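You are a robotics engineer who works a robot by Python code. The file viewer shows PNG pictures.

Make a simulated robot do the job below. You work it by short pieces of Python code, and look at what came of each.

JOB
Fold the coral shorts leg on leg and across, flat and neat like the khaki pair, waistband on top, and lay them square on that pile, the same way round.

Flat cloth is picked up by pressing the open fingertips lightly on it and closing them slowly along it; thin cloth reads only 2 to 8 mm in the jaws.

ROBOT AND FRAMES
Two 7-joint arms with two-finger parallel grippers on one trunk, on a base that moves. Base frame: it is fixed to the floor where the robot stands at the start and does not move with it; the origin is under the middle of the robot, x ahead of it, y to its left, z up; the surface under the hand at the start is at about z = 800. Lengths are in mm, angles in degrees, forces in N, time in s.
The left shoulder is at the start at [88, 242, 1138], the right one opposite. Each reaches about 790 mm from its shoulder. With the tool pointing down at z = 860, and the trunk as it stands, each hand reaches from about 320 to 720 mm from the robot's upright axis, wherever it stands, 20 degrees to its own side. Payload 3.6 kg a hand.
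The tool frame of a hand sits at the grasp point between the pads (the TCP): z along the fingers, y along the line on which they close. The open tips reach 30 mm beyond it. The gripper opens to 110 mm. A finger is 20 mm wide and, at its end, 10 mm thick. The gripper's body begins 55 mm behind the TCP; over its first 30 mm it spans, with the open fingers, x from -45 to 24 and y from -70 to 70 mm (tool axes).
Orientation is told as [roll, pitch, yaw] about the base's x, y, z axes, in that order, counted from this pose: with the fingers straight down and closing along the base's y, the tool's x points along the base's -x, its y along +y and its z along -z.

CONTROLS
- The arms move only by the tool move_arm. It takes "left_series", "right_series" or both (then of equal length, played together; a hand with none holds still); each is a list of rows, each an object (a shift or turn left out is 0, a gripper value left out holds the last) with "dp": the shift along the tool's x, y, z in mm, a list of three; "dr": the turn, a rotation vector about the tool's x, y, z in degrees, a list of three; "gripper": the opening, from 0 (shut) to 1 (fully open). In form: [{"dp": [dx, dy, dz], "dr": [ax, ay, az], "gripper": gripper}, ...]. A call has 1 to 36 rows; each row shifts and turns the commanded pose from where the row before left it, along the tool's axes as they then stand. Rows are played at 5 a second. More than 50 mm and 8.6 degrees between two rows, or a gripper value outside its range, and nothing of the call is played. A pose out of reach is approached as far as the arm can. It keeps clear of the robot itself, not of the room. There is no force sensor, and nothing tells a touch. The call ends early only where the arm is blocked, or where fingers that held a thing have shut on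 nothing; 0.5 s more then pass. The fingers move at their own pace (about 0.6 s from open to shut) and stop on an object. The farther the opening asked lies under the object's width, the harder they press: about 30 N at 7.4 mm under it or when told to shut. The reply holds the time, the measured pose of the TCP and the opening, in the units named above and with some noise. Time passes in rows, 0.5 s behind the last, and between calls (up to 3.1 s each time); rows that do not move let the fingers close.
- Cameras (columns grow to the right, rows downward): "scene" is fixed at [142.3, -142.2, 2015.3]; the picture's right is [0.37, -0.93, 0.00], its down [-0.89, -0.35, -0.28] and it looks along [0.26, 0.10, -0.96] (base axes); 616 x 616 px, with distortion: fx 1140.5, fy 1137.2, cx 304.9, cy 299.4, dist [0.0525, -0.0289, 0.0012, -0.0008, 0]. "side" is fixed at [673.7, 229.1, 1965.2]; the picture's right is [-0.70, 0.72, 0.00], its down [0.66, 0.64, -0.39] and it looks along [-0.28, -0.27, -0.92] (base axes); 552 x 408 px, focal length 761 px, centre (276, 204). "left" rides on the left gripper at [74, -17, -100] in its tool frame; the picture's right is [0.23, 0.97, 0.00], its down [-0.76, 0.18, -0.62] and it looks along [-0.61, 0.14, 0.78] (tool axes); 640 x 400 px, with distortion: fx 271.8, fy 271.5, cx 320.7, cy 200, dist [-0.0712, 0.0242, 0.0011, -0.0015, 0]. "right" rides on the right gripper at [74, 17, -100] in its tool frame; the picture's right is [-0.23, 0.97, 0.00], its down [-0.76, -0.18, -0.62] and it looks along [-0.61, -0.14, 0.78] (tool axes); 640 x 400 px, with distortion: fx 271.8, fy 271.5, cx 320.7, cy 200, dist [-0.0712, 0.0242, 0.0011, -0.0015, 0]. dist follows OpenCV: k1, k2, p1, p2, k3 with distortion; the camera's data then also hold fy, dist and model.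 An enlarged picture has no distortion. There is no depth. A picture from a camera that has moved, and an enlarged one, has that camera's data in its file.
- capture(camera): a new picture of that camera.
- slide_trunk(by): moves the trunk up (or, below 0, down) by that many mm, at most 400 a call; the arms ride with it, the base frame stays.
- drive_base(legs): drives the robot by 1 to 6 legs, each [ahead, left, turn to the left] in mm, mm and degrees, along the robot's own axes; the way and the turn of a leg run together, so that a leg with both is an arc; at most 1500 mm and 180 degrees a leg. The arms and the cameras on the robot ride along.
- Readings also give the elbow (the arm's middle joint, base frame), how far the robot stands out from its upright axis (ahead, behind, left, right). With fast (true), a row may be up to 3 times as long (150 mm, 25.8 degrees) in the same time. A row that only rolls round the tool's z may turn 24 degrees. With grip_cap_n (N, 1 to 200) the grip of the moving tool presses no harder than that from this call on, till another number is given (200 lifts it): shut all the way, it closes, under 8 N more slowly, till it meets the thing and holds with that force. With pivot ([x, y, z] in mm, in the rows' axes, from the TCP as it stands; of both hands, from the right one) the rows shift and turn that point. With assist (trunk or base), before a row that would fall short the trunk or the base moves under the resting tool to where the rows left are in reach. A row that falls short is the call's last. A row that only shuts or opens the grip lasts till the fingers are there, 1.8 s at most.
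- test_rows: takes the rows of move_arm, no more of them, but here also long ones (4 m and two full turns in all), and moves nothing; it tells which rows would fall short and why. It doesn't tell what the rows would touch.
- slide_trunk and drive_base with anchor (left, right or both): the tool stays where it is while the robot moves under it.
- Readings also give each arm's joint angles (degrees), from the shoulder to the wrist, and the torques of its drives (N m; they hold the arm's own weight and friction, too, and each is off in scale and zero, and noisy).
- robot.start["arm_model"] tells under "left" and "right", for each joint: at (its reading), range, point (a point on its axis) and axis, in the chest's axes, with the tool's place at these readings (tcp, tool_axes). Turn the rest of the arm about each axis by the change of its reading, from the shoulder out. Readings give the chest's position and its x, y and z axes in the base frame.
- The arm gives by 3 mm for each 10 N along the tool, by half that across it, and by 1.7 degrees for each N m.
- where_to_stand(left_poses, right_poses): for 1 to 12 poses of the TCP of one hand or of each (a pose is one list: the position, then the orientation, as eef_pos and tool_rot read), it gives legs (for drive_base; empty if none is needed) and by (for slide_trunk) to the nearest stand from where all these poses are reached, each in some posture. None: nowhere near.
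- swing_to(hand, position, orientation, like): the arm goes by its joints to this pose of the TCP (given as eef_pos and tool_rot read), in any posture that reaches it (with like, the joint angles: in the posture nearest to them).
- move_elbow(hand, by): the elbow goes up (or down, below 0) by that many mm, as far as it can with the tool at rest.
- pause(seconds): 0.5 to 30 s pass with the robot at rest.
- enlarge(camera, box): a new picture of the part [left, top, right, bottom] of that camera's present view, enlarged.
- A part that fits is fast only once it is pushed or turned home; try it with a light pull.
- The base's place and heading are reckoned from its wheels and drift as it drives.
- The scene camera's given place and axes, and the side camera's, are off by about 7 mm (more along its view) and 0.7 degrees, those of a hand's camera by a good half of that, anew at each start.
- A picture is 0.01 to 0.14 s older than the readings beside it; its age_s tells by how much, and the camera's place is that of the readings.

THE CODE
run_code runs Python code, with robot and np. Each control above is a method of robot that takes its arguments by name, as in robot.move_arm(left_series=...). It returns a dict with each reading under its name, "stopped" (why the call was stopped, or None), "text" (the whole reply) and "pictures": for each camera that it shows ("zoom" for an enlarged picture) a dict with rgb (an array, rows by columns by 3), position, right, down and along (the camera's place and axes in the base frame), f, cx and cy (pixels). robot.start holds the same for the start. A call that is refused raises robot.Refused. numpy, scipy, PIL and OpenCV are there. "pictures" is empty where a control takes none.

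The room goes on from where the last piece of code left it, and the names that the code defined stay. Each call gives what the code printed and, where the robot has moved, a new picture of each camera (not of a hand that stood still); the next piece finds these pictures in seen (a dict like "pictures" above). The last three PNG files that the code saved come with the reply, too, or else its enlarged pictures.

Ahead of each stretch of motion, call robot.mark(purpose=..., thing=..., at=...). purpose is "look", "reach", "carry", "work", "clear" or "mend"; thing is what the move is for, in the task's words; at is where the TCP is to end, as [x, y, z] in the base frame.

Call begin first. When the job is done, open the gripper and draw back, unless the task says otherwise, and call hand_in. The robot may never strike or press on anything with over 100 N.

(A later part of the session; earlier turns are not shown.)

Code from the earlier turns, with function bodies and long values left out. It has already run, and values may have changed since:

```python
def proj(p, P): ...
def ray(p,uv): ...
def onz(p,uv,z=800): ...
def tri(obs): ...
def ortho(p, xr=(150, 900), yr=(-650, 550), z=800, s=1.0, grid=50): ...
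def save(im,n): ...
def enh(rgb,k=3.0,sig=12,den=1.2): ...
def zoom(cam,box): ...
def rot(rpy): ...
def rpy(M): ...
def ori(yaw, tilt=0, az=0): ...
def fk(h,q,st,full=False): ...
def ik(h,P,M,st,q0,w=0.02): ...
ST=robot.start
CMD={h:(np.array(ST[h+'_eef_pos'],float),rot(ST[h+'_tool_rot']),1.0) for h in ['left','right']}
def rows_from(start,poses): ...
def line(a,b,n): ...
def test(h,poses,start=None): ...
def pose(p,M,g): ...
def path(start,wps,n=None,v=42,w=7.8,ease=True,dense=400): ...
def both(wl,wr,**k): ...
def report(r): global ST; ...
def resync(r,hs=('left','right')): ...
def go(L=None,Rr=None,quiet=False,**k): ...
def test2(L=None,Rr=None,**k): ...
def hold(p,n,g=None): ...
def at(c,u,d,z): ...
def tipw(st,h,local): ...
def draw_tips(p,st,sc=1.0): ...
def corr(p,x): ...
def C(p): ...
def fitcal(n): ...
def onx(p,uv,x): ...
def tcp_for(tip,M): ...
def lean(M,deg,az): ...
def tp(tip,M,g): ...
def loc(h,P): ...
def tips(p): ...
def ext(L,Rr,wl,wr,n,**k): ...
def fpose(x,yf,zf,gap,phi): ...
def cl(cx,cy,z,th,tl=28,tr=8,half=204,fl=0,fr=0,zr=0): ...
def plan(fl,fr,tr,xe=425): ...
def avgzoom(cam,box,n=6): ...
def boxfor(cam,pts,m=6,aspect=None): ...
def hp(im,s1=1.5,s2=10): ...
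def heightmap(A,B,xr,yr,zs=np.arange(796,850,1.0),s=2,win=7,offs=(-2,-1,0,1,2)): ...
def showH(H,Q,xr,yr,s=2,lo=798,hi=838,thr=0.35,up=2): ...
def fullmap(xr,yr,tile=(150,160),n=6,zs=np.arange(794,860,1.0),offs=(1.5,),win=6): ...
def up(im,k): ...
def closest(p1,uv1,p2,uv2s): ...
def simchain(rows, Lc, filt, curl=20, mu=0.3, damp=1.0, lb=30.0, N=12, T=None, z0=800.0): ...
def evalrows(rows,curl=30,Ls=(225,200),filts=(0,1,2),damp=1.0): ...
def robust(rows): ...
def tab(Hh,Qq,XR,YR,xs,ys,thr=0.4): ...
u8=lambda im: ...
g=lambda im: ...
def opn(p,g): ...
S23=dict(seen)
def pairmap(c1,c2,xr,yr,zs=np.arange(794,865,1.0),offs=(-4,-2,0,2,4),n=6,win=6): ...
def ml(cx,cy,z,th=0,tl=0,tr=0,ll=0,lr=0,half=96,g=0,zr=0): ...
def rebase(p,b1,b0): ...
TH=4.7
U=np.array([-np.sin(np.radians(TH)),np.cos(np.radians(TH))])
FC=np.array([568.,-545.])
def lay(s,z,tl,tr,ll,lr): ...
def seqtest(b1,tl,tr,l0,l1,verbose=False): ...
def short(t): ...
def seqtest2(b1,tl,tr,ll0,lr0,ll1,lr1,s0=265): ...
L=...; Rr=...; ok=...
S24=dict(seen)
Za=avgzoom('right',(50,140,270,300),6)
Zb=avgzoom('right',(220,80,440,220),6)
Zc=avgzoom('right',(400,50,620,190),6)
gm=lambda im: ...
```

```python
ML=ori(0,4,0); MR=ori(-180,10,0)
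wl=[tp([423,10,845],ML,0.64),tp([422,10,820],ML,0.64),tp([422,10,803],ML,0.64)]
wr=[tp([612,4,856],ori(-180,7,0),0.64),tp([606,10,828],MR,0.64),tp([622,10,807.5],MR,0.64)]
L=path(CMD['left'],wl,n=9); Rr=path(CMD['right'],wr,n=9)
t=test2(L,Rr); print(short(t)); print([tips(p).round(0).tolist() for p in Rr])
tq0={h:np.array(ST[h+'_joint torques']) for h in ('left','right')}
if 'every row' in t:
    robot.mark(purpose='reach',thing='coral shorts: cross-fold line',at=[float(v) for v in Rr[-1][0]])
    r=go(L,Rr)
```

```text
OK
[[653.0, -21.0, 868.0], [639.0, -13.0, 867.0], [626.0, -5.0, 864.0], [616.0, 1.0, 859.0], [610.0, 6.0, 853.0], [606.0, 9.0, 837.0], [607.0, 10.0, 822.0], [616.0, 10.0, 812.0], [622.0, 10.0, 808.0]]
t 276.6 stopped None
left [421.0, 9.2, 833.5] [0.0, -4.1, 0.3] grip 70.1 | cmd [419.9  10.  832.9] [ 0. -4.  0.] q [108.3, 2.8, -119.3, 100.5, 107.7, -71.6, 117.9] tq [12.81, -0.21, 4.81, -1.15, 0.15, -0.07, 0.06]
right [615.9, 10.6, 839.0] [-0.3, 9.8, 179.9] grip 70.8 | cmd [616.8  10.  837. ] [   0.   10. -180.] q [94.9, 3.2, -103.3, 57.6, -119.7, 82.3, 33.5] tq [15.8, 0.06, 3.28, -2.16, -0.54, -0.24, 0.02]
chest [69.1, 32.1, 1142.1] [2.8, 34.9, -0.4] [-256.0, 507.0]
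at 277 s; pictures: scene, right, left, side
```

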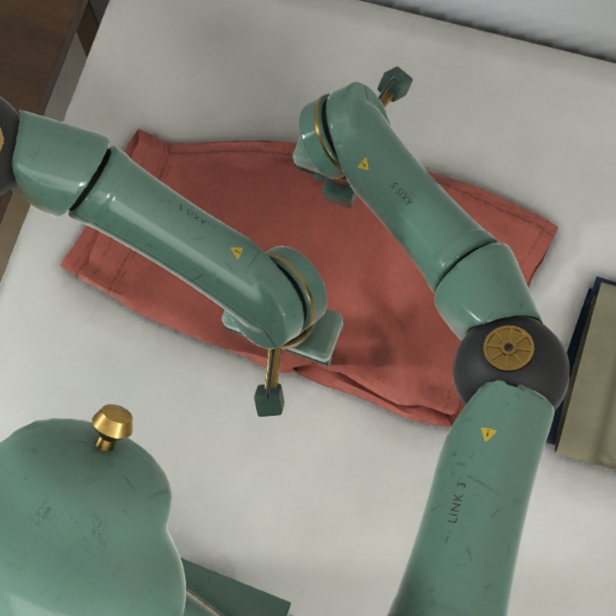

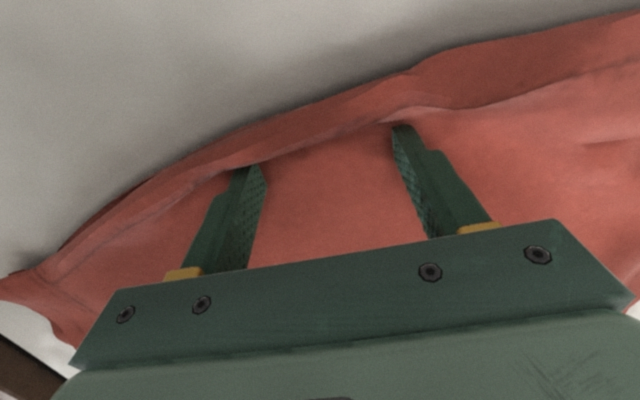

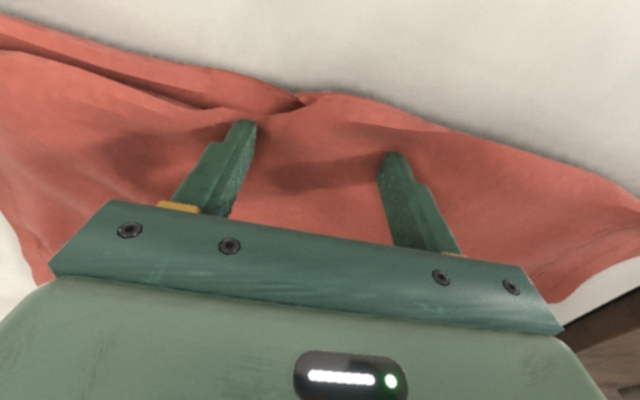

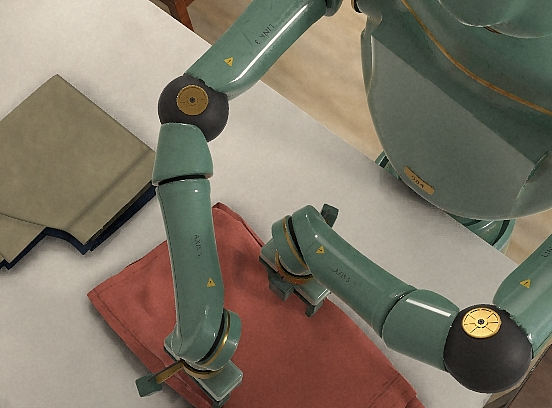

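```python
l0=CMD['left']; r0=CMD['right']
gs=[0.58,0.50,0.42,0.34,0.26,0.19,0.12,0.05,0.0,0.0]
L=[pose(l0[0]+[0,0,-0.7],l0[1],g) for g in gs]; Rr=[pose(r0[0],r0[1],g) for g in gs]
robot.mark(purpose='reach',thing='coral shorts: pinch the cross-fold line',at=[float(v) for v in Rr[-1][0]])
r=go(L,Rr)
```

```text
t 280.4 stopped None
left [421.7, 9.0, 832.8] [0.0, -4.2, 0.0] grip 11.1 | cmd [419.9  10.  832.2] [ 0. -4.  0.] q [108.2, 2.8, -119.2, 100.3, 107.6, -71.6, 117.6] tq [11.89, -0.57, 4.98, -1.24, 0.12, 0.28, 0.05]
right [617.2, 10.6, 839.6] [-0.2, 10.0, 180.0] grip 11.3 | cmd [616.8  10.  837. ] [   0.   10. -180.] q [95.0, 3.1, -103.4, 57.3, -119.7, 82.3, 33.3] tq [15.0, -0.88, 3.8, -0.51, -0.13, -0.22, 0.04]
chest [69.2, 32.2, 1141.9] [2.8, 34.9, -0.4] [-256.0, 507.0]
at 280 s; pictures: scene, right, left, side
```

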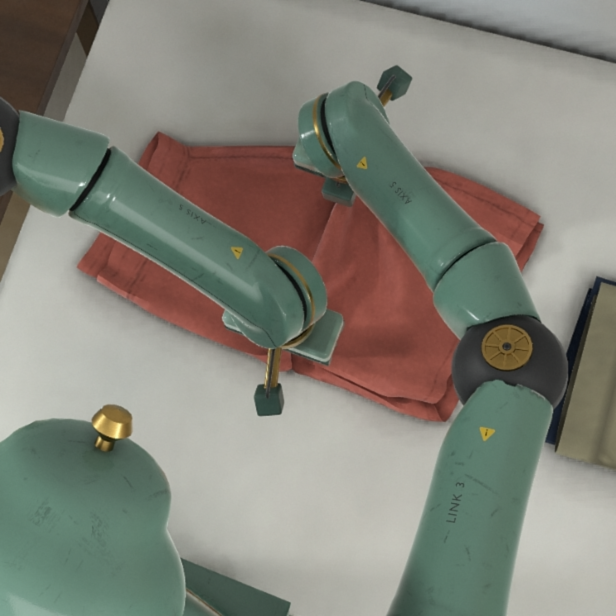

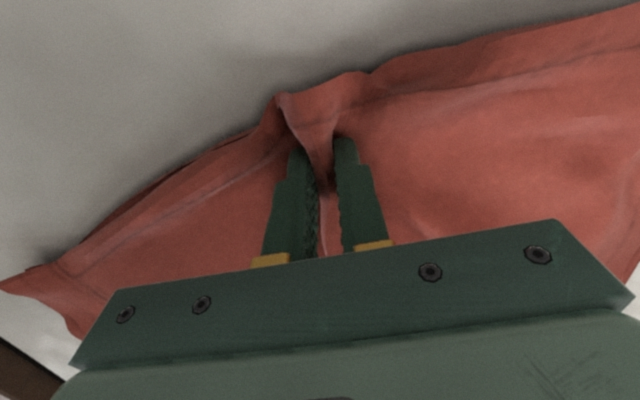

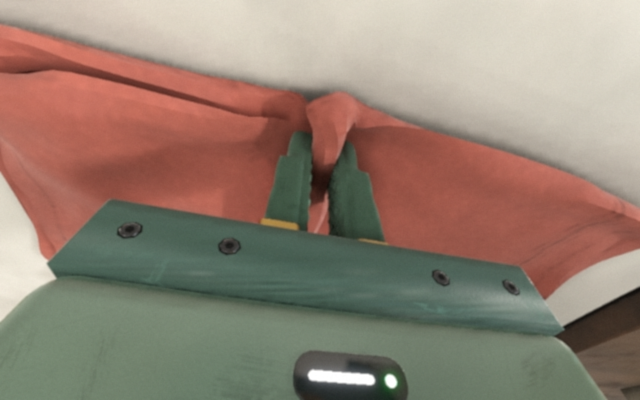

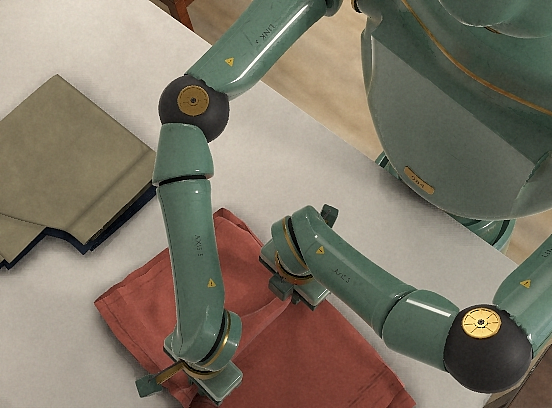

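```python
def ml(cx,cy,z,th=0,tl=0,tr=0,ll=0,lr=0,half=100,g=0,zr=0):
    v=np.array([np.cos(np.radians(th)),np.sin(np.radians(th))]); c=np.array([cx,cy],float)
    return tp([*(c-half*v),z],lean(ori(th,tl,th),ll,th+90),g), tp([*(c+half*v),z+zr],lean(ori(-180+th,tr,th),lr,th+90),g)
B0=np.array(ST['robot x, y, heading']); B1=np.array([35,-462,4.3])
def lay(s,z,tl,tr,ll,lr,d=0,g=0):
    c=FC+U*s+np.array([U[1],-U[0]])*d; return ml(c[0],c[1],z,TH,tl,tr,ll,lr,g=g,zr=2)
tl,tr,ll0,lr0,ll1,lr1=5,13,11,21,21,27
f=lambda k:(ll0+(ll1-ll0)*k,lr0+(lr1-lr0)*k)
st=lay(262,1105,tl,tr,ll0,lr0); st=(rebase(st[0],B1,B0),rebase(st[1],B1,B0))
print(tips(st[0]).round(0),tips(st[1]).round(0))
W=[ml(522,13,850,0,4,10,0,0,zr=4),ml(523,55,960,0,4.5,11.5,4,8,zr=3),st]
L,Rr=both([w[0] for w in W],[w[1] for w in W],v=32)
D=[lay(225,1030,tl,tr,*f(.2)),lay(160,990,tl,tr,*f(.4)),lay(90,920,tl,tr,*f(.7)),lay(22,852,tl,tr,*f(1)),lay(10,900,tl,tr,ll1-8,lr1-5)]
D=[(rebase(a,B1,B0),rebase(b,B1,B0)) for a,b in D]
t=test2(L+[d[0] for d in D],Rr+[d[1] for d in D]); print(len(L),short(t))
if 'every row' in t:
    robot.mark(purpose='work',thing='coral shorts: fold across',at=[float(v) for v in Rr[-1][0]])
    r=go(L,Rr)
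```

```text
[ 427.  171. 1105.] [ 627.  171. 1107.]
12 OK
t 283.4 stopped None
left [426.8, 164.9, 1133.9] [10.9, -5.2, -0.9] grip 8.4 | cmd [ 424.6  164.8 1134.3] [11.  -4.9 -1. ] q [149.9, 27.3, -112.8, 109.7, 157.2, -108.0, 105.2] tq [11.94, -1.07, 5.23, -3.82, 0.99, -0.09, 0.01]
right [620.7, 160.4, 1133.7] [-21.5, 11.7, 175.1] grip 6.4 | cmd [ 620.5  160.  1134.3] [-21.5  12.1 175.3] q [119.5, -20.6, -86.7, 21.1, -104.0, 97.4, 16.4] tq [18.79, 5.75, 2.1, -2.89, -0.7, -1.09, 0.03]
chest [70.6, 32.4, 1141.9] [2.8, 34.9, -0.4] [-256.0, 507.0]
at 284 s; pictures: scene, right, left, side
```

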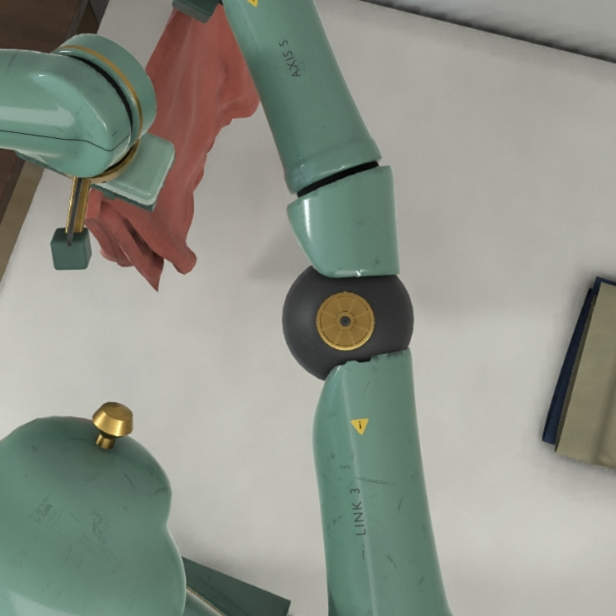

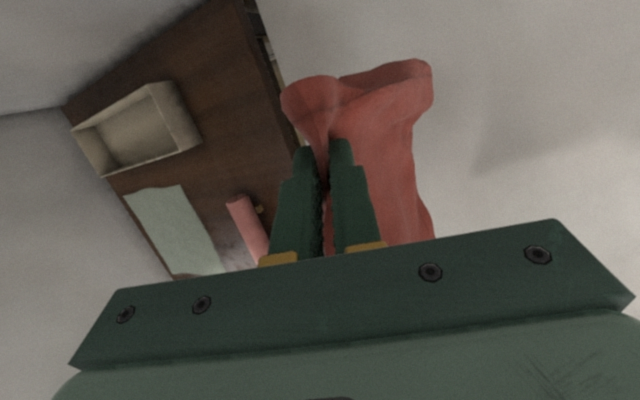

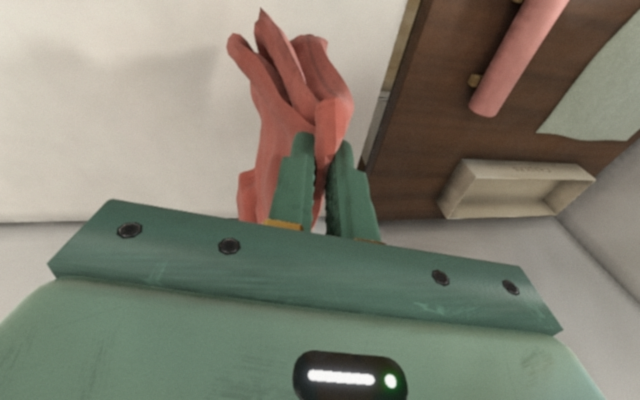

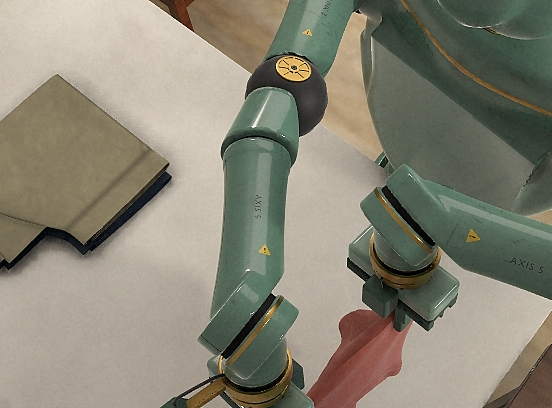

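```python
S25=dict(seen); P=dict(S25)
Za=avgzoom('scene',(20,0,330,310),4); Zb=avgzoom('left',(170,0,420,230),4); Zc=avgzoom('right',(250,40,470,250),4); Zd=avgzoom('side',(280,280,440,408),4)
gm=lambda im:u8(255*(im/255)**0.8*1.15)
save(enh(u8(Za['rgb'])),'a.png'); save(np.vstack([enh(u8(Zb['rgb'])),enh(u8(Zc['rgb']))]),'b.png'); save(enh(u8(Zd['rgb'])),'c.png')
```

```text
at 288 s; pictures: a.png, b.png, c.png
```

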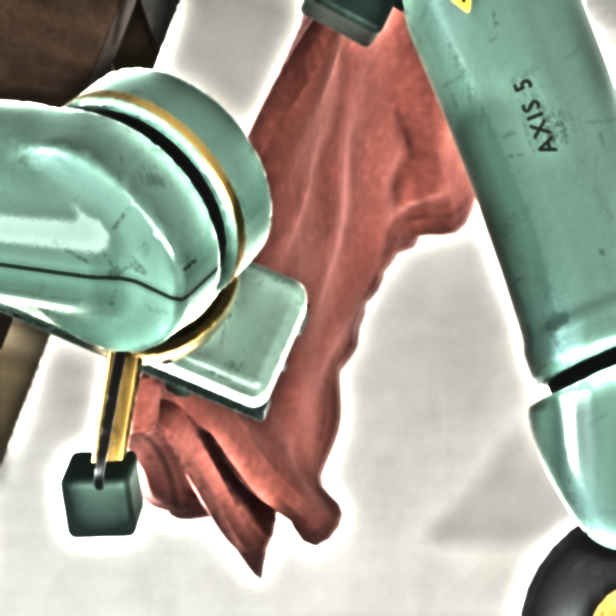

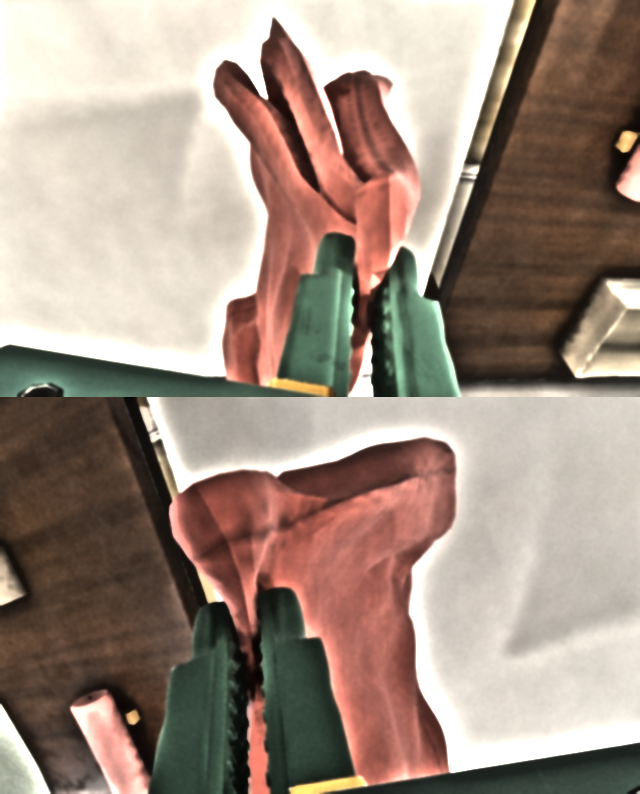

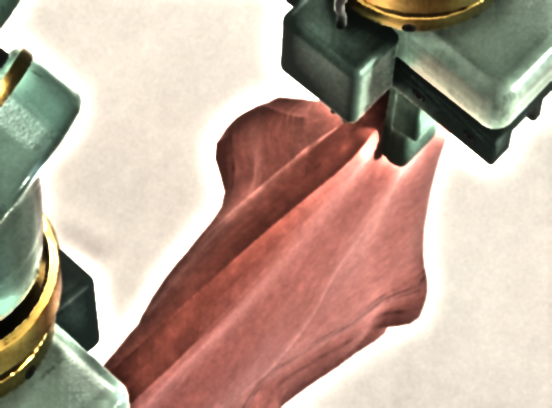

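```python
print('tips',tips(CMD['left']).round(0),tips(CMD['right']).round(0))
print('A near hem',tri([(Za,[(261,577)]),(Zb,[(274,17)])]))
print('B near hem',tri([(Za,[(328,538)]),(Zb,[(222,63)])]), tri([(Za,[(340,512)]),(Zb,[(215,80)])]))
print('waist near',tri([(Za,[(205,517)]),(Zb,[(330,80)])]),tri([(Za,[(172,515)]),(Zb,[(368,72)])]))
print('waist near side',tri([(Zd,[(417,322)]),(Zb,[(392,85)])]))
print('B far hem',tri([(Za,[(462,228)]),(Zc,[(443,543-397)])]),tri([(Za,[(462,228)]),(Zb,[(228,302)])]), tri([(Zc,[(452,450-397)]),(Zb,[(226,345)])]))
save(np.hstack([up(S25['scene']['rgb'][0:330,0:330],2),up(S25['side']['rgb'][243:408,280:445],4)]),'a.png')
```

```text
tips [ 427.  171. 1105.] [ 627.  171. 1107.]
A near hem (array([391.2, 141.2, 945.8]), array([0.8, 0.8]))
B near hem (array([418.2, 117.1, 948.1]), array([3.2, 3.2])) (array([427.7, 114.4, 955.4]), array([6.2, 6.2]))
waist near (array([401.7, 167.3, 986.2]), array([0.9, 0.9])) (array([401.5, 189.7, 963.1]), array([0.4, 0.4]))
waist near side (array([421.7, 224.4, 890.7]), array([0.3, 0.3]))
B far hem (array([607. , 125.7, 929.6]), array([4.1, 4.1])) (array([617.2, 125.1, 901.8]), array([3.6, 3.6])) (array([651.6, 122.8, 919. ]), array([0.8, 0.8]))
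at 288 s; pictures: a.png
```

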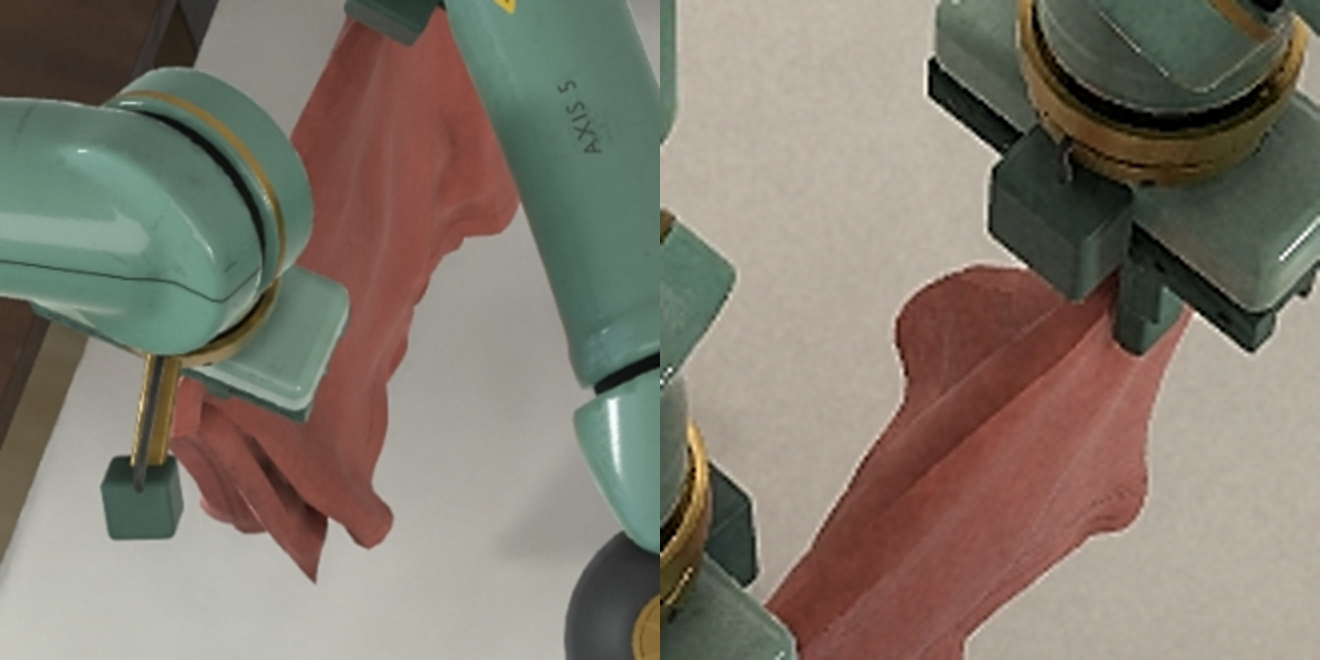

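```python
def lay(s,z,tl,tr,ll,lr,d=0,g=0,zr=2):
    c=FC+U*s+np.array([U[1],-U[0]])*d; return ml(c[0],c[1],z,TH,tl,tr,ll,lr,g=g,zr=zr)
rb=lambda w:(rebase(w[0],B1,B0),rebase(w[1],B1,B0))
rowsS=[(262,1088,3),(261,1055,5),(238,1022,7),(200,997,9),(172,977,11),(160,969,12)]
W=[rb(lay(s,z,tl,tr,*f(0.4*(i+1)/6),d=-8*(i+1)/6,zr=zr)) for i,(s,z,zr) in enumerate(rowsS)]
L=[w[0] for w in W]; Rr=[w[1] for w in W]
print([round(float(np.linalg.norm(x['dp']))) for x in rows_from(CMD['right'],Rr)])
D=[rb(lay(90,912,tl,tr,*f(.7))),rb(lay(28,850,tl,tr,*f(1))),rb(lay(10,900,tl,tr,ll1-8,lr1-5))]
t=test2(L+[d[0] for d in D],Rr+[d[1] for d in D]); print(short(t))
if 'every row' in t:
    robot.mark(purpose='carry',thing='coral shorts',at=[float(v) for v in Rr[-1][0]])
    r=go(L,Rr)
```

```text
[16, 31, 39, 45, 34, 14]
OK
t 289.8 stopped None
left [418.7, 60.9, 997.2] [15.1, -4.9, -1.2] grip 8.3 | cmd [416.6  60.8 997.9] [15.1 -4.8 -1.3] q [133.0, 5.3, -114.6, 105.8, 140.5, -94.2, 116.7] tq [12.14, 2.14, 5.8, -2.74, 0.31, -0.05, 0.05]
right [612.8, 57.2, 1007.1] [-24.0, 11.9, 174.8] grip 6.4 | cmd [ 612.5   56.9 1007.8] [-23.9  11.9 174.8] q [104.3, 12.2, -88.1, 71.7, -109.8, 79.1, 39.5] tq [18.88, 0.3, 7.18, -2.03, -0.42, -0.52, -0.03]
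chest [69.9, 32.3, 1142.8] [2.8, 34.9, -0.4] [-256.0, 507.0]
at 290 s; pictures: scene, right, left, side
```

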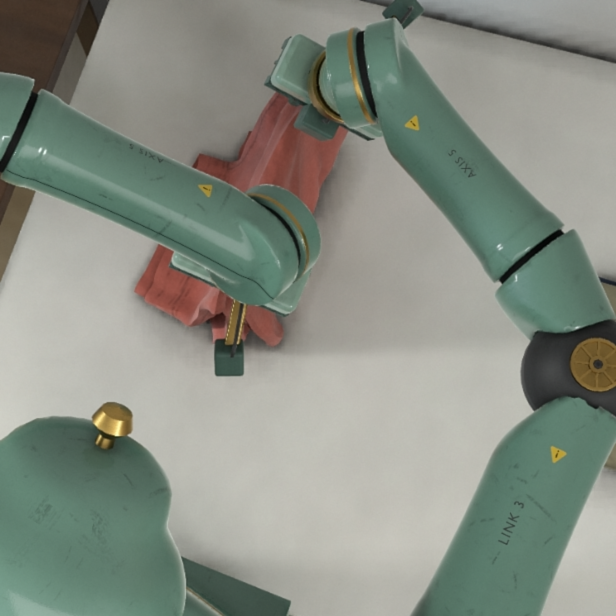

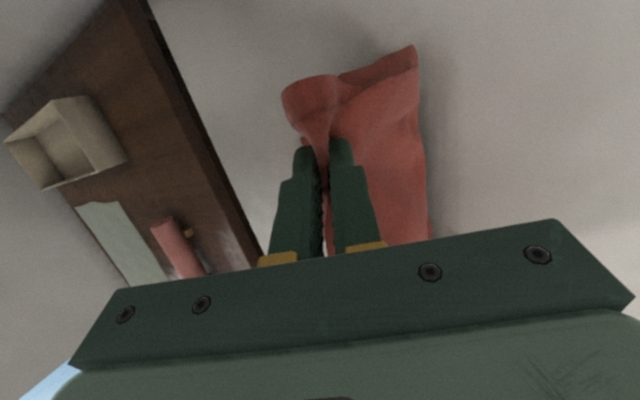

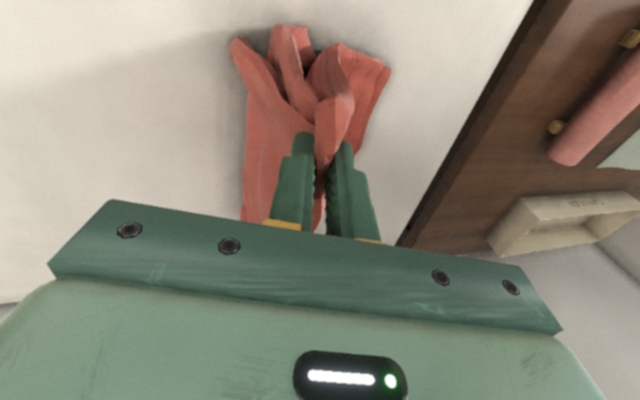

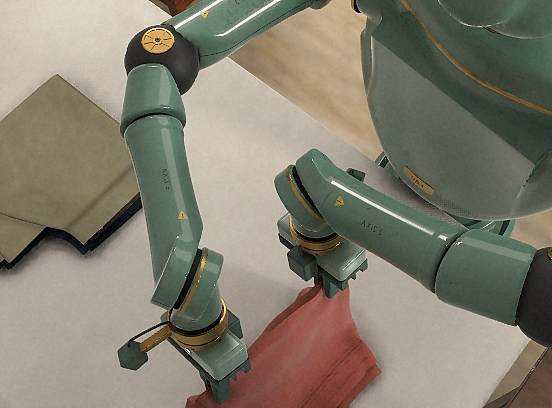

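```python
S26=dict(seen); P=dict(S26)
Za=avgzoom('scene',(120,130,360,370),4); Zb=avgzoom('left',(200,10,420,160),4); Zc=avgzoom('right',(260,30,460,170),4)
save(enh(u8(Za['rgb'])),'a.png'); save(np.vstack([enh(u8(Zb['rgb'])),enh(u8(Zc['rgb']))]),'b.png')
sc=C(S26['scene'])
print('tips',tips(CMD['left']).round(0),tips(CMD['right']).round(0))
print('waist near',tri([(sc,[(135,291)]),(S26['left'],[(391,69)])]))
print('waist far',onz(sc,[(199,155)],808).round(0))
print('B near',tri([(sc,[(278,346)]),(S26['left'],[(233,39)])]))
print('A near',onz(S26['left'],[(275,26),(306,27)],804).round(0))
print('B far',onz(S26['right'],[(413,44)],803).round(0))
```

```text
tips [419.  69. 969.] [619.  69. 981.]
waist near (array([421.3, 201.2, 782.5]), array([0.8, 0.8]))
waist far [[592. 190. 808.]]
B near (array([411.7,  23. , 810.4]), array([1.3, 1.3]))
A near [[395.  58. 804.]
 [391.  87. 804.]]
B far [[669.  43. 803.]]
at 290 s; pictures: a.png, b.png
```

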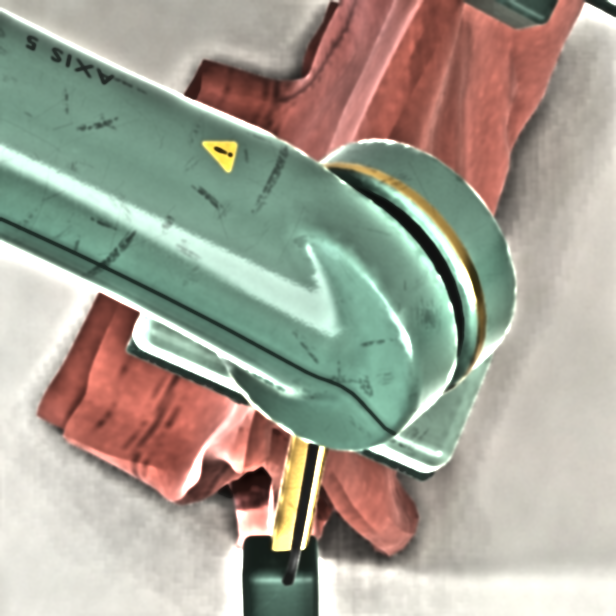

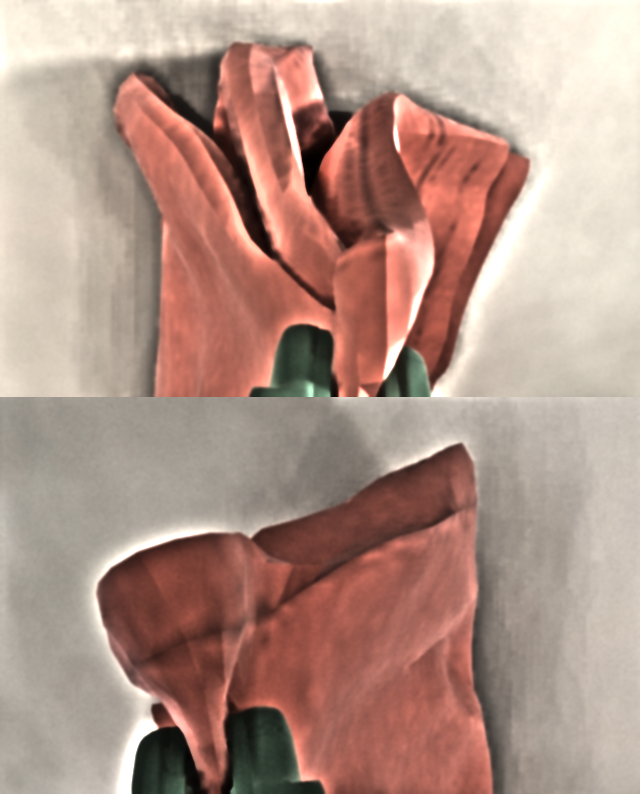

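```python
B0=np.array(ST['robot x, y, heading']); d=B1[:2]-B0[:2]; dth=B1[2]-B0[2]; a=np.radians(B0[2]+dth/2)
leg=[float(d@[np.cos(a),np.sin(a)]),float(d@[-np.sin(a),np.cos(a)]),float(dth)]
print(leg)
tgt=rebase(CMD['right'],B0,B1)
robot.mark(purpose='carry',thing='coral shorts',at=[float(v) for v in tgt[0]])
r=robot.drive_base(legs=[leg]); 
B2=np.array(r['robot x, y, heading'])
for h in ('left','right'): CMD[h]=rebase(CMD[h],B0,B2)
report(r); print(r['text'])
```

```text
[15.273162580892862, -497.707926905708, 4.7]
t 293.4 stopped None
left [447.7, -416.4, 995.9] [15.0, -4.9, 3.5] grip 8.3 | cmd [ 441.9 -416.2  997.9] [15.1 -4.8  3.6] q [132.8, 5.2, -114.6, 105.8, 140.3, -94.0, 116.8] tq [12.57, 2.23, 5.97, -2.71, 0.46, 0.05, 0.03]
right [641.8, -403.5, 1006.3] [-23.9, 11.7, 179.5] grip 6.4 | cmd [ 637.4 -403.3 1007.8] [-23.9  11.9 179.7] q [104.3, 12.1, -88.1, 71.6, -109.8, 79.1, 39.4] tq [19.56, 0.57, 7.24, -1.77, -0.54, -0.67, 0.06]
chest [102.8, -472.8, 1142.5] [31.8, -477.3, 4.5] [-256.0, 507.0]
t: 293.4
left_eef_pos: [447.7, -416.4, 995.9]
left_tool_rot: [15.0, -4.9, 3.5]
left_grip_width: 8.3
left_joint angles: [132.8, 5.2, -114.6, 105.8, 140.3, -94.0, 116.8]
left_joint torques: [12.57, 2.23, 5.97, -2.71, 0.46, 0.05, 0.03]
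left_elbow: [374.1, -208.0, 1294.0]
right_eef_pos: [641.8, -403.5, 1006.3]
right_tool_rot: [-23.9, 11.7, 179.5]
right_grip_width: 6.4
right_joint angles: [104.3, 12.1, -88.1, 71.6, -109.8, 79.1, 39.4]
right_joint torques: [19.56, 0.57, 7.24, -1.77, -0.54, -0.67, 0.06]
right_elbow: [452.0, -726.1, 1158.1]
trunk travel left (down, up): [-256.0, 507.0]
robot x, y, heading: [31.8, -477.3, 4.5]
stands out: [690.0, 290.0, 310.0, 340.0]
chest position: [102.8, -472.8, 1142.5]
chest axes: [[0.9788, 0.075, -0.1908], [-0.0765, 0.9971, -0.0005], [0.1902, 0.0151, 0.9816]]
at 294 s; pictures: scene, right, left, side
```

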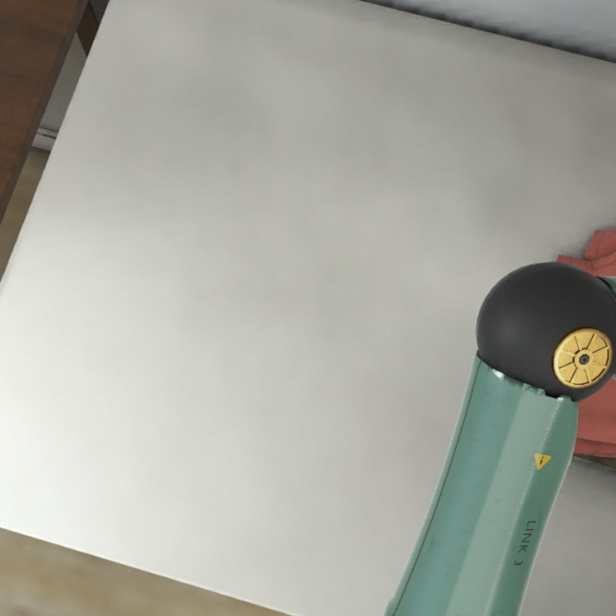

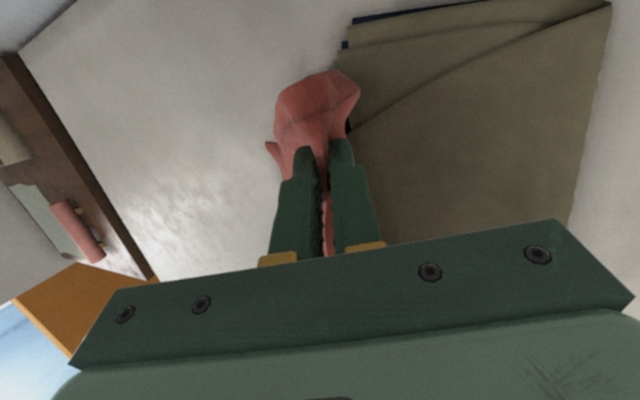

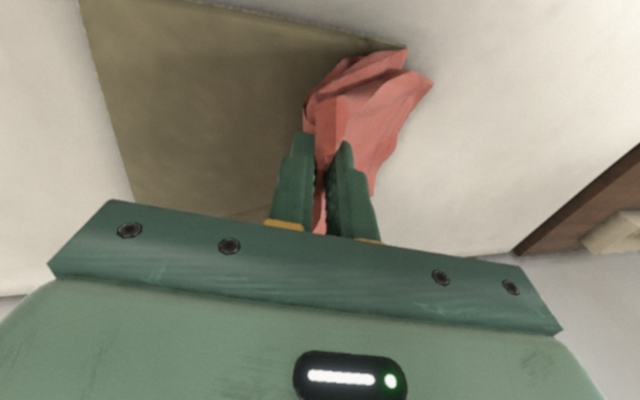

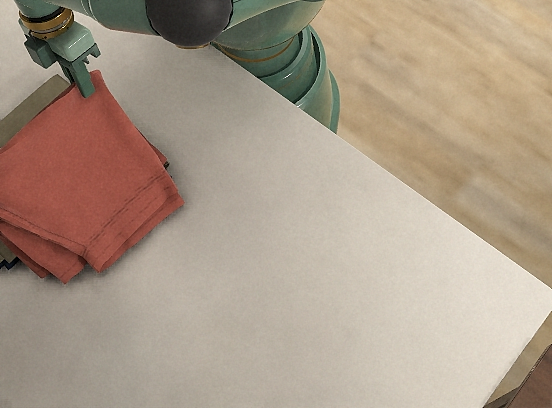

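```python
S27={c:robot.capture(camera=c)['pictures'][c] for c in ('scene','side','left','right')}; P=dict(S27)
Za=avgzoom('side',(0,60,220,300),4); Zb=avgzoom('left',(270,20,470,200),4); Zc=avgzoom('right',(240,0,420,180),4)
save(up(enh(u8(Za['rgb'])),1.6),'a.png'); save(np.vstack([enh(u8(Zb['rgb'])),enh(u8(Zc['rgb']))]),'b.png')
save(np.hstack([ortho(S27['left'],(360,760),(-600,-200),826,1.5,50),ortho(S27['right'],(360,760),(-600,-200),826,1.5,50),ortho(C(S27['side']),(360,760),(-600,-200),826,1.5,50)]),'c.png')
print('tips',tips(CMD['left']).round(0),tips(CMD['right']).round(0))
for h in ('left','right'): print(S27[h]['position'],seen[h]['position'])
```

```text
tips [ 444. -408.  969.] [ 643. -391.  981.]
[ 368.9 -465.1 1082.6] [ 368.9 -465.1 1082.6]
[ 695.1 -460.8 1104.2] [ 695.1 -460.8 1104.2]
at 294 s; pictures: a.png, b.png, c.png
```

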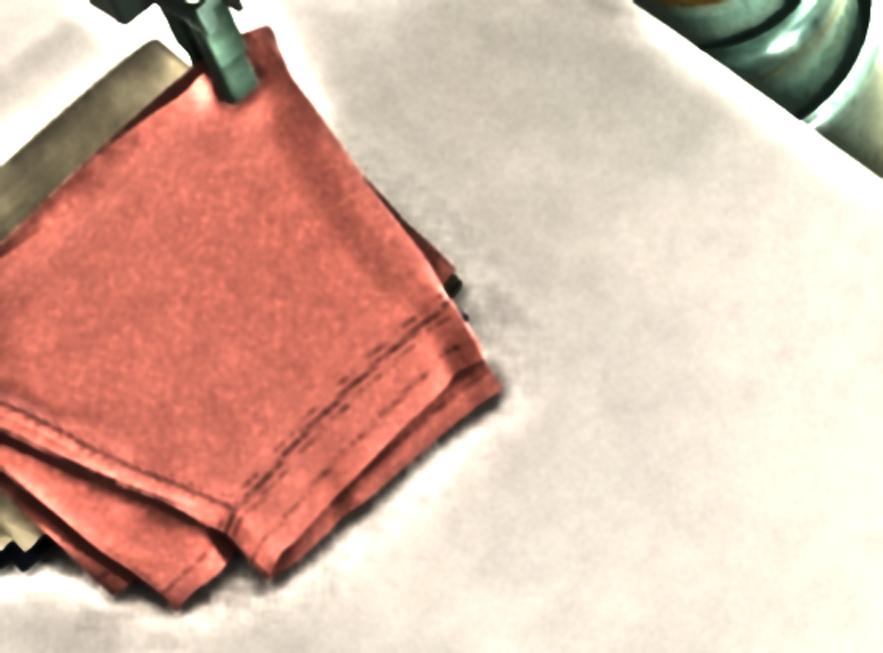

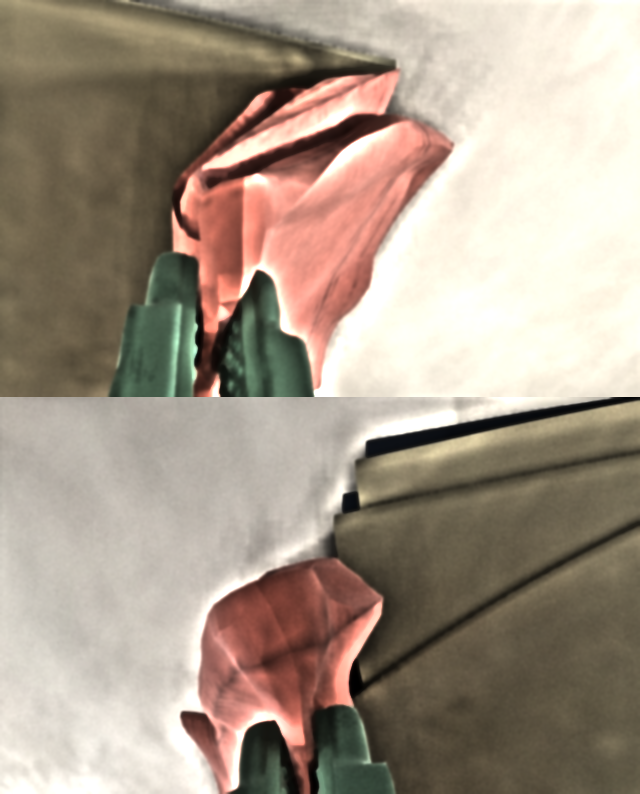

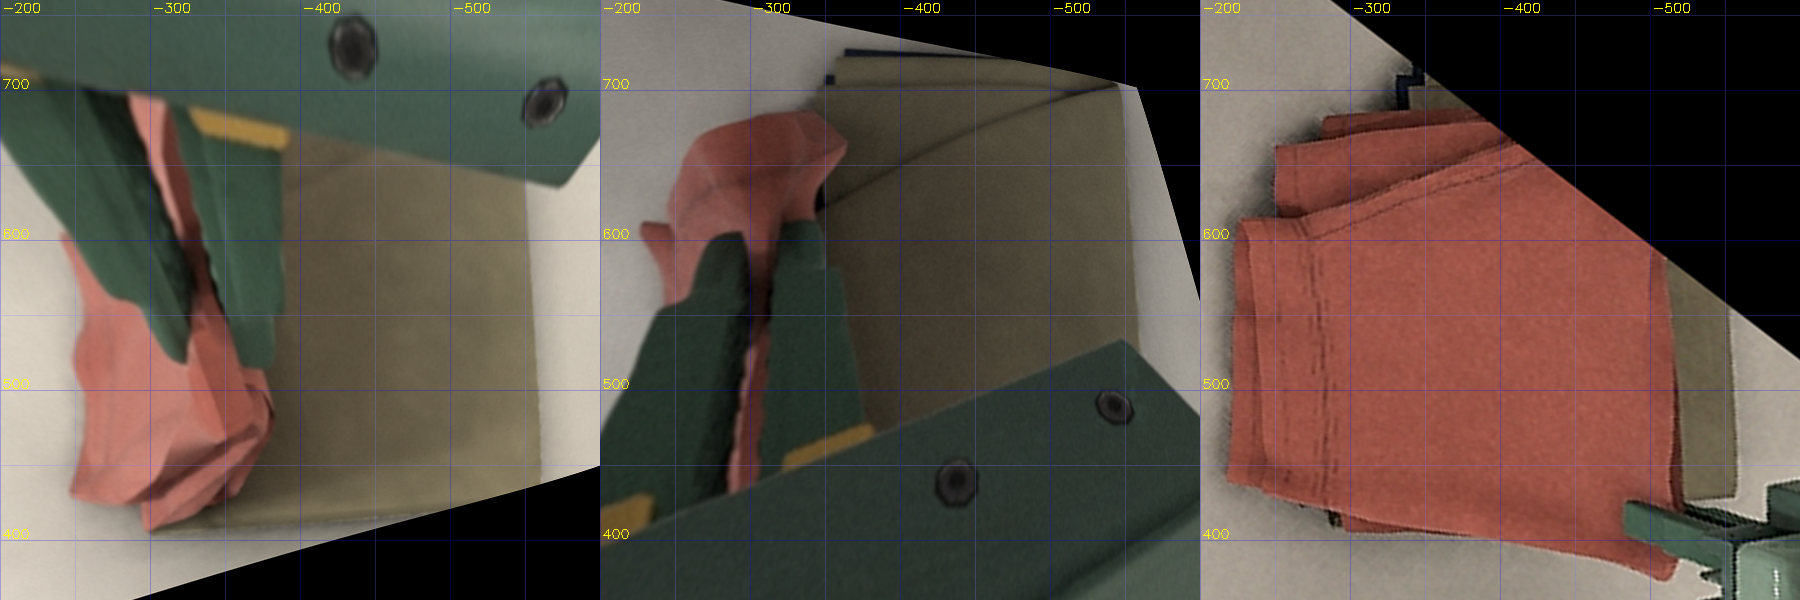

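```python
Zl=avgzoom('left',(60,0,420,225),4); Zr=avgzoom('right',(320,0,640,240),4)
sd=C(S23['side'])
# pile corners seen in the present hand cameras
print('right cam: far fold corner',onz(S27['right'],[(610,5)],826).round(1),'fold edge',onz(S27['right'],[(596,90),(570,220)],826).round(1),'hem far corner',onz(Zc,[(335,516-397)],820).round(1))
print('left cam: fold edge',onz(S27['left'],[(82,3),(105,100),(133,198)],826).round(1),'near edge',onz(S27['left'],[(215,4),(300,22),(405,46)],826).round(1))
sh=lambda p,d:{**p,'position':np.array(p['position'])+d}
dd=np.array([0,8.,0]); k=1/1.6
print('A near hem',tri([(Za,[(457*k,272*k)]),(sh(Zb,dd),[(399,72)])]))
print('waist near inner',tri([(Za,[(502*k,392*k)]),(sh(Zb,dd),[(453,146)])]))
print('waist far',tri([(Za,[(272*k,578*k)]),(sh(Zc,dd),[(181,714-397)])]))
print('A far hem',onz(Za,[(178*k,607*k)],808).round(0),'B far hem',onz(Za,[(118*k,596*k)],805).round(0))
print('left finger tip',onz(Za,[(238*k,100*k)],973).round(0), tips((np.array(r['left_eef_pos']),rot(r['left_tool_rot']))))
save(enh(u8(Zl['rgb'])),'a.png'); save(enh(u8(Zr['rgb'])),'b.png')
```

```text
right cam: far fold corner [[ 702.5 -544.8  826. ]] fold edge [[ 648.8 -551.4  826. ]
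 [ 533.6 -560.4  826. ]] hem far corner [[ 702.5 -342.6  820. ]]
left cam: fold edge [[ 439.  -557.9  826. ]
 [ 511.3 -557.2  826. ]
 [ 632.1 -550.6  826. ]] near edge [[ 416.7 -471.8  826. ]
 [ 412.1 -405.1  826. ]
 [ 404.3 -300.7  826. ]]
A near hem (array([ 406.7, -290.9,  830.6]), array([0.6, 0.6]))
waist near inner (array([ 435.7, -222.2,  806.9]), array([1.4, 1.4]))
waist far (array([ 612.2, -222.9,  829.9]), array([0.4, 0.4]))
A far hem [[ 661. -257.  808.]] B far hem [[ 681. -288.  805.]]
left finger tip [[ 455. -390.  973.]] [ 449.69655989 -408.49880426  967.0281304 ]
at 294 s; pictures: a.png, b.png
```

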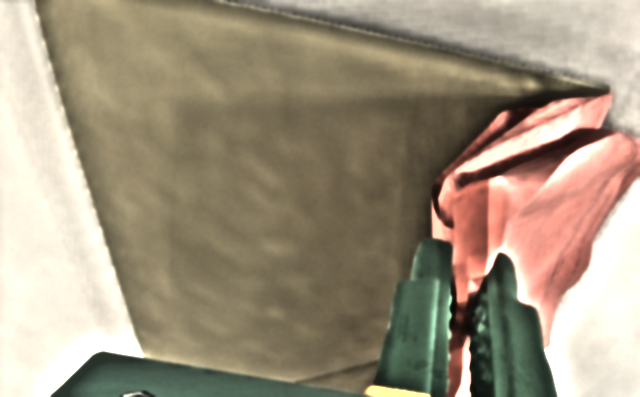

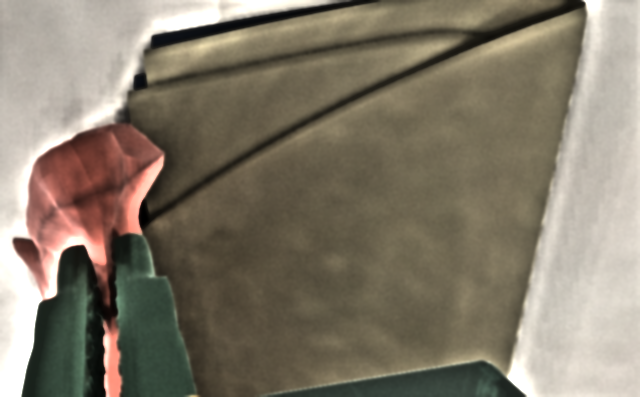

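```python
CMD['left']=pose(np.array(r['left_eef_pos'])-[2,0,-0.7],CMD['left'][1],0); CMD['right']=pose(np.array(r['right_eef_pos'])-[0.3,0.3,-0.7],CMD['right'][1],0)
print(tips(CMD['left']).round(1),tips(CMD['right']).round(1))
TH=4.5; U=np.array([-np.sin(np.radians(TH)),np.cos(np.radians(TH))]); FC=np.array([563.,-555.5])
c0=(tips(CMD['left'])+tips(CMD['right']))[:2]/2; print('s,d now',(c0-FC)@U,(c0-FC)@np.array([U[1],-U[0]]))
W=[lay(126,964,tl,tr,*f(.5),d=-3,zr=8),lay(102,952,tl,tr,*f(.6),d=-2,zr=4),lay(74,918,tl,tr,*f(.75),d=-1,zr=2)]
L,Rr=both([w[0] for w in W],[w[1] for w in W],n=7)
D=[lay(46,880,tl,tr,*f(.9)),lay(28,850,tl,tr,*f(1)),lay(10,900,tl,tr,ll1-8,lr1-5)]
t=test2(L+[d[0] for d in D],Rr+[d[1] for d in D]); print(short(t))
if 'every row' in t:
    robot.mark(purpose='carry',thing='coral shorts',at=[float(v) for v in D[1][1][0]])
    r=go(L,Rr)
```

```text
[ 447.6 -408.5  967.7] [ 647.2 -391.7  980.2]
s,d now 156.17838220915883 -3.3182789687919807
OK
t 295.7 stopped None
left [456.2, -500.4, 946.7] [18.4, -4.8, 3.0] grip 8.3 | cmd [ 454.6 -499.3  946.3] [18.6 -4.7  2.9] q [124.0, -12.6, -115.6, 87.2, 141.0, -97.4, 118.7] tq [13.14, 2.98, 5.5, -2.99, -0.07, -0.14, 0.04]
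right [649.0, -486.9, 945.5] [-25.9, 11.5, 178.6] grip 6.4 | cmd [ 650.1 -487.   946.4] [-26.1  11.7 178.8] q [96.6, 26.0, -88.2, 80.6, -110.0, 72.3, 36.6] tq [17.88, -0.23, 7.4, -0.77, -0.18, -0.45, 0.09]
chest [101.7, -473.4, 1143.5] [31.8, -477.4, 4.5] [-256.0, 507.0]
at 296 s; pictures: scene, right, left, side
```

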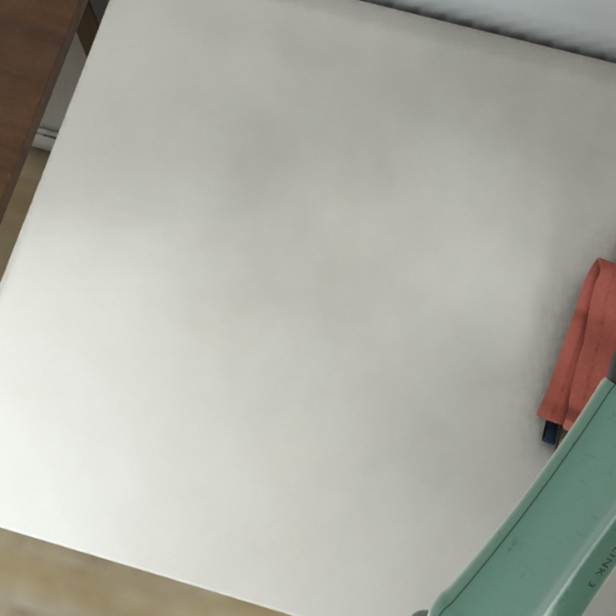

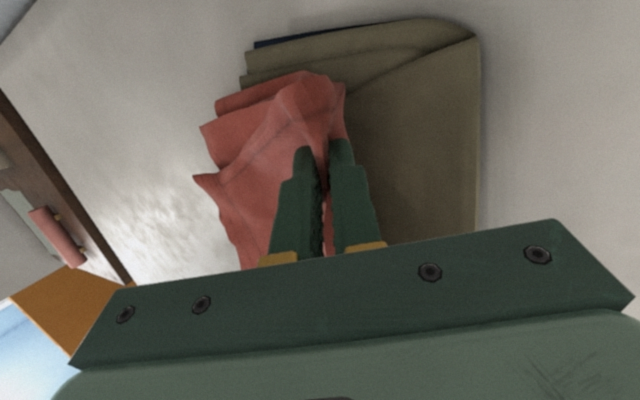

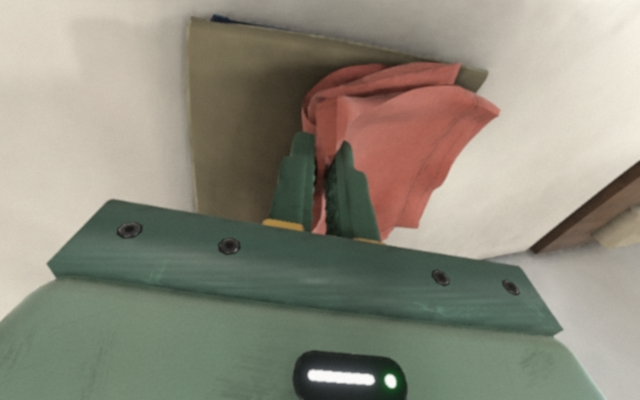

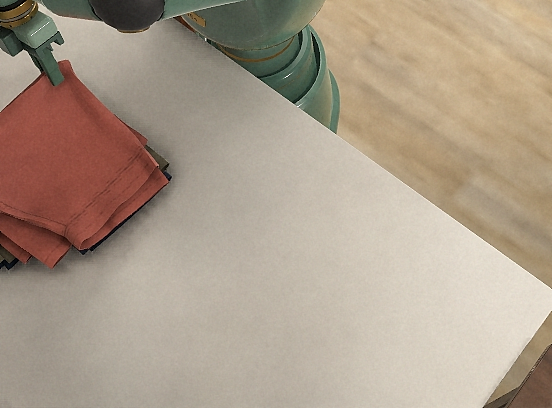

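```python
S28=dict(seen); P=dict(S28)
Za=avgzoom('side',(0,60,220,300),4); Zb=avgzoom('left',(280,30,520,250),4); Zc=avgzoom('right',(170,10,400,240),4); Zd=avgzoom('scene',(420,250,616,460),4)
save(np.hstack([up(enh(u8(Za['rgb'])),1.51)[:616],enh(u8(Zd['rgb']))]),'a.png'); save(np.vstack([enh(u8(Zb['rgb'])),enh(u8(Zc['rgb']))]),'b.png')
save(np.hstack([ortho(S28['left'],(360,760),(-600,-200),830,1.5,50),ortho(S28['right'],(360,760),(-600,-200),830,1.5,50),ortho(C(S28['side']),(360,760),(-600,-200),830,1.5,50)]),'c.png')
sc=C(S28['scene']); sd=C(S28['side'])
print('waist near',tri([(sc,[(537,414)]),(sd,[(169,182)])]),'waist far',tri([(sc,[(601,258)]),(sd,[(80,251)])]))
```

```text
waist near (array([ 434.2, -257.1,  837. ]), array([0.6, 0.6])) waist far (array([ 613.9, -265.8,  849. ]), array([2., 2.]))
at 297 s; pictures: a.png, b.png, c.png
```

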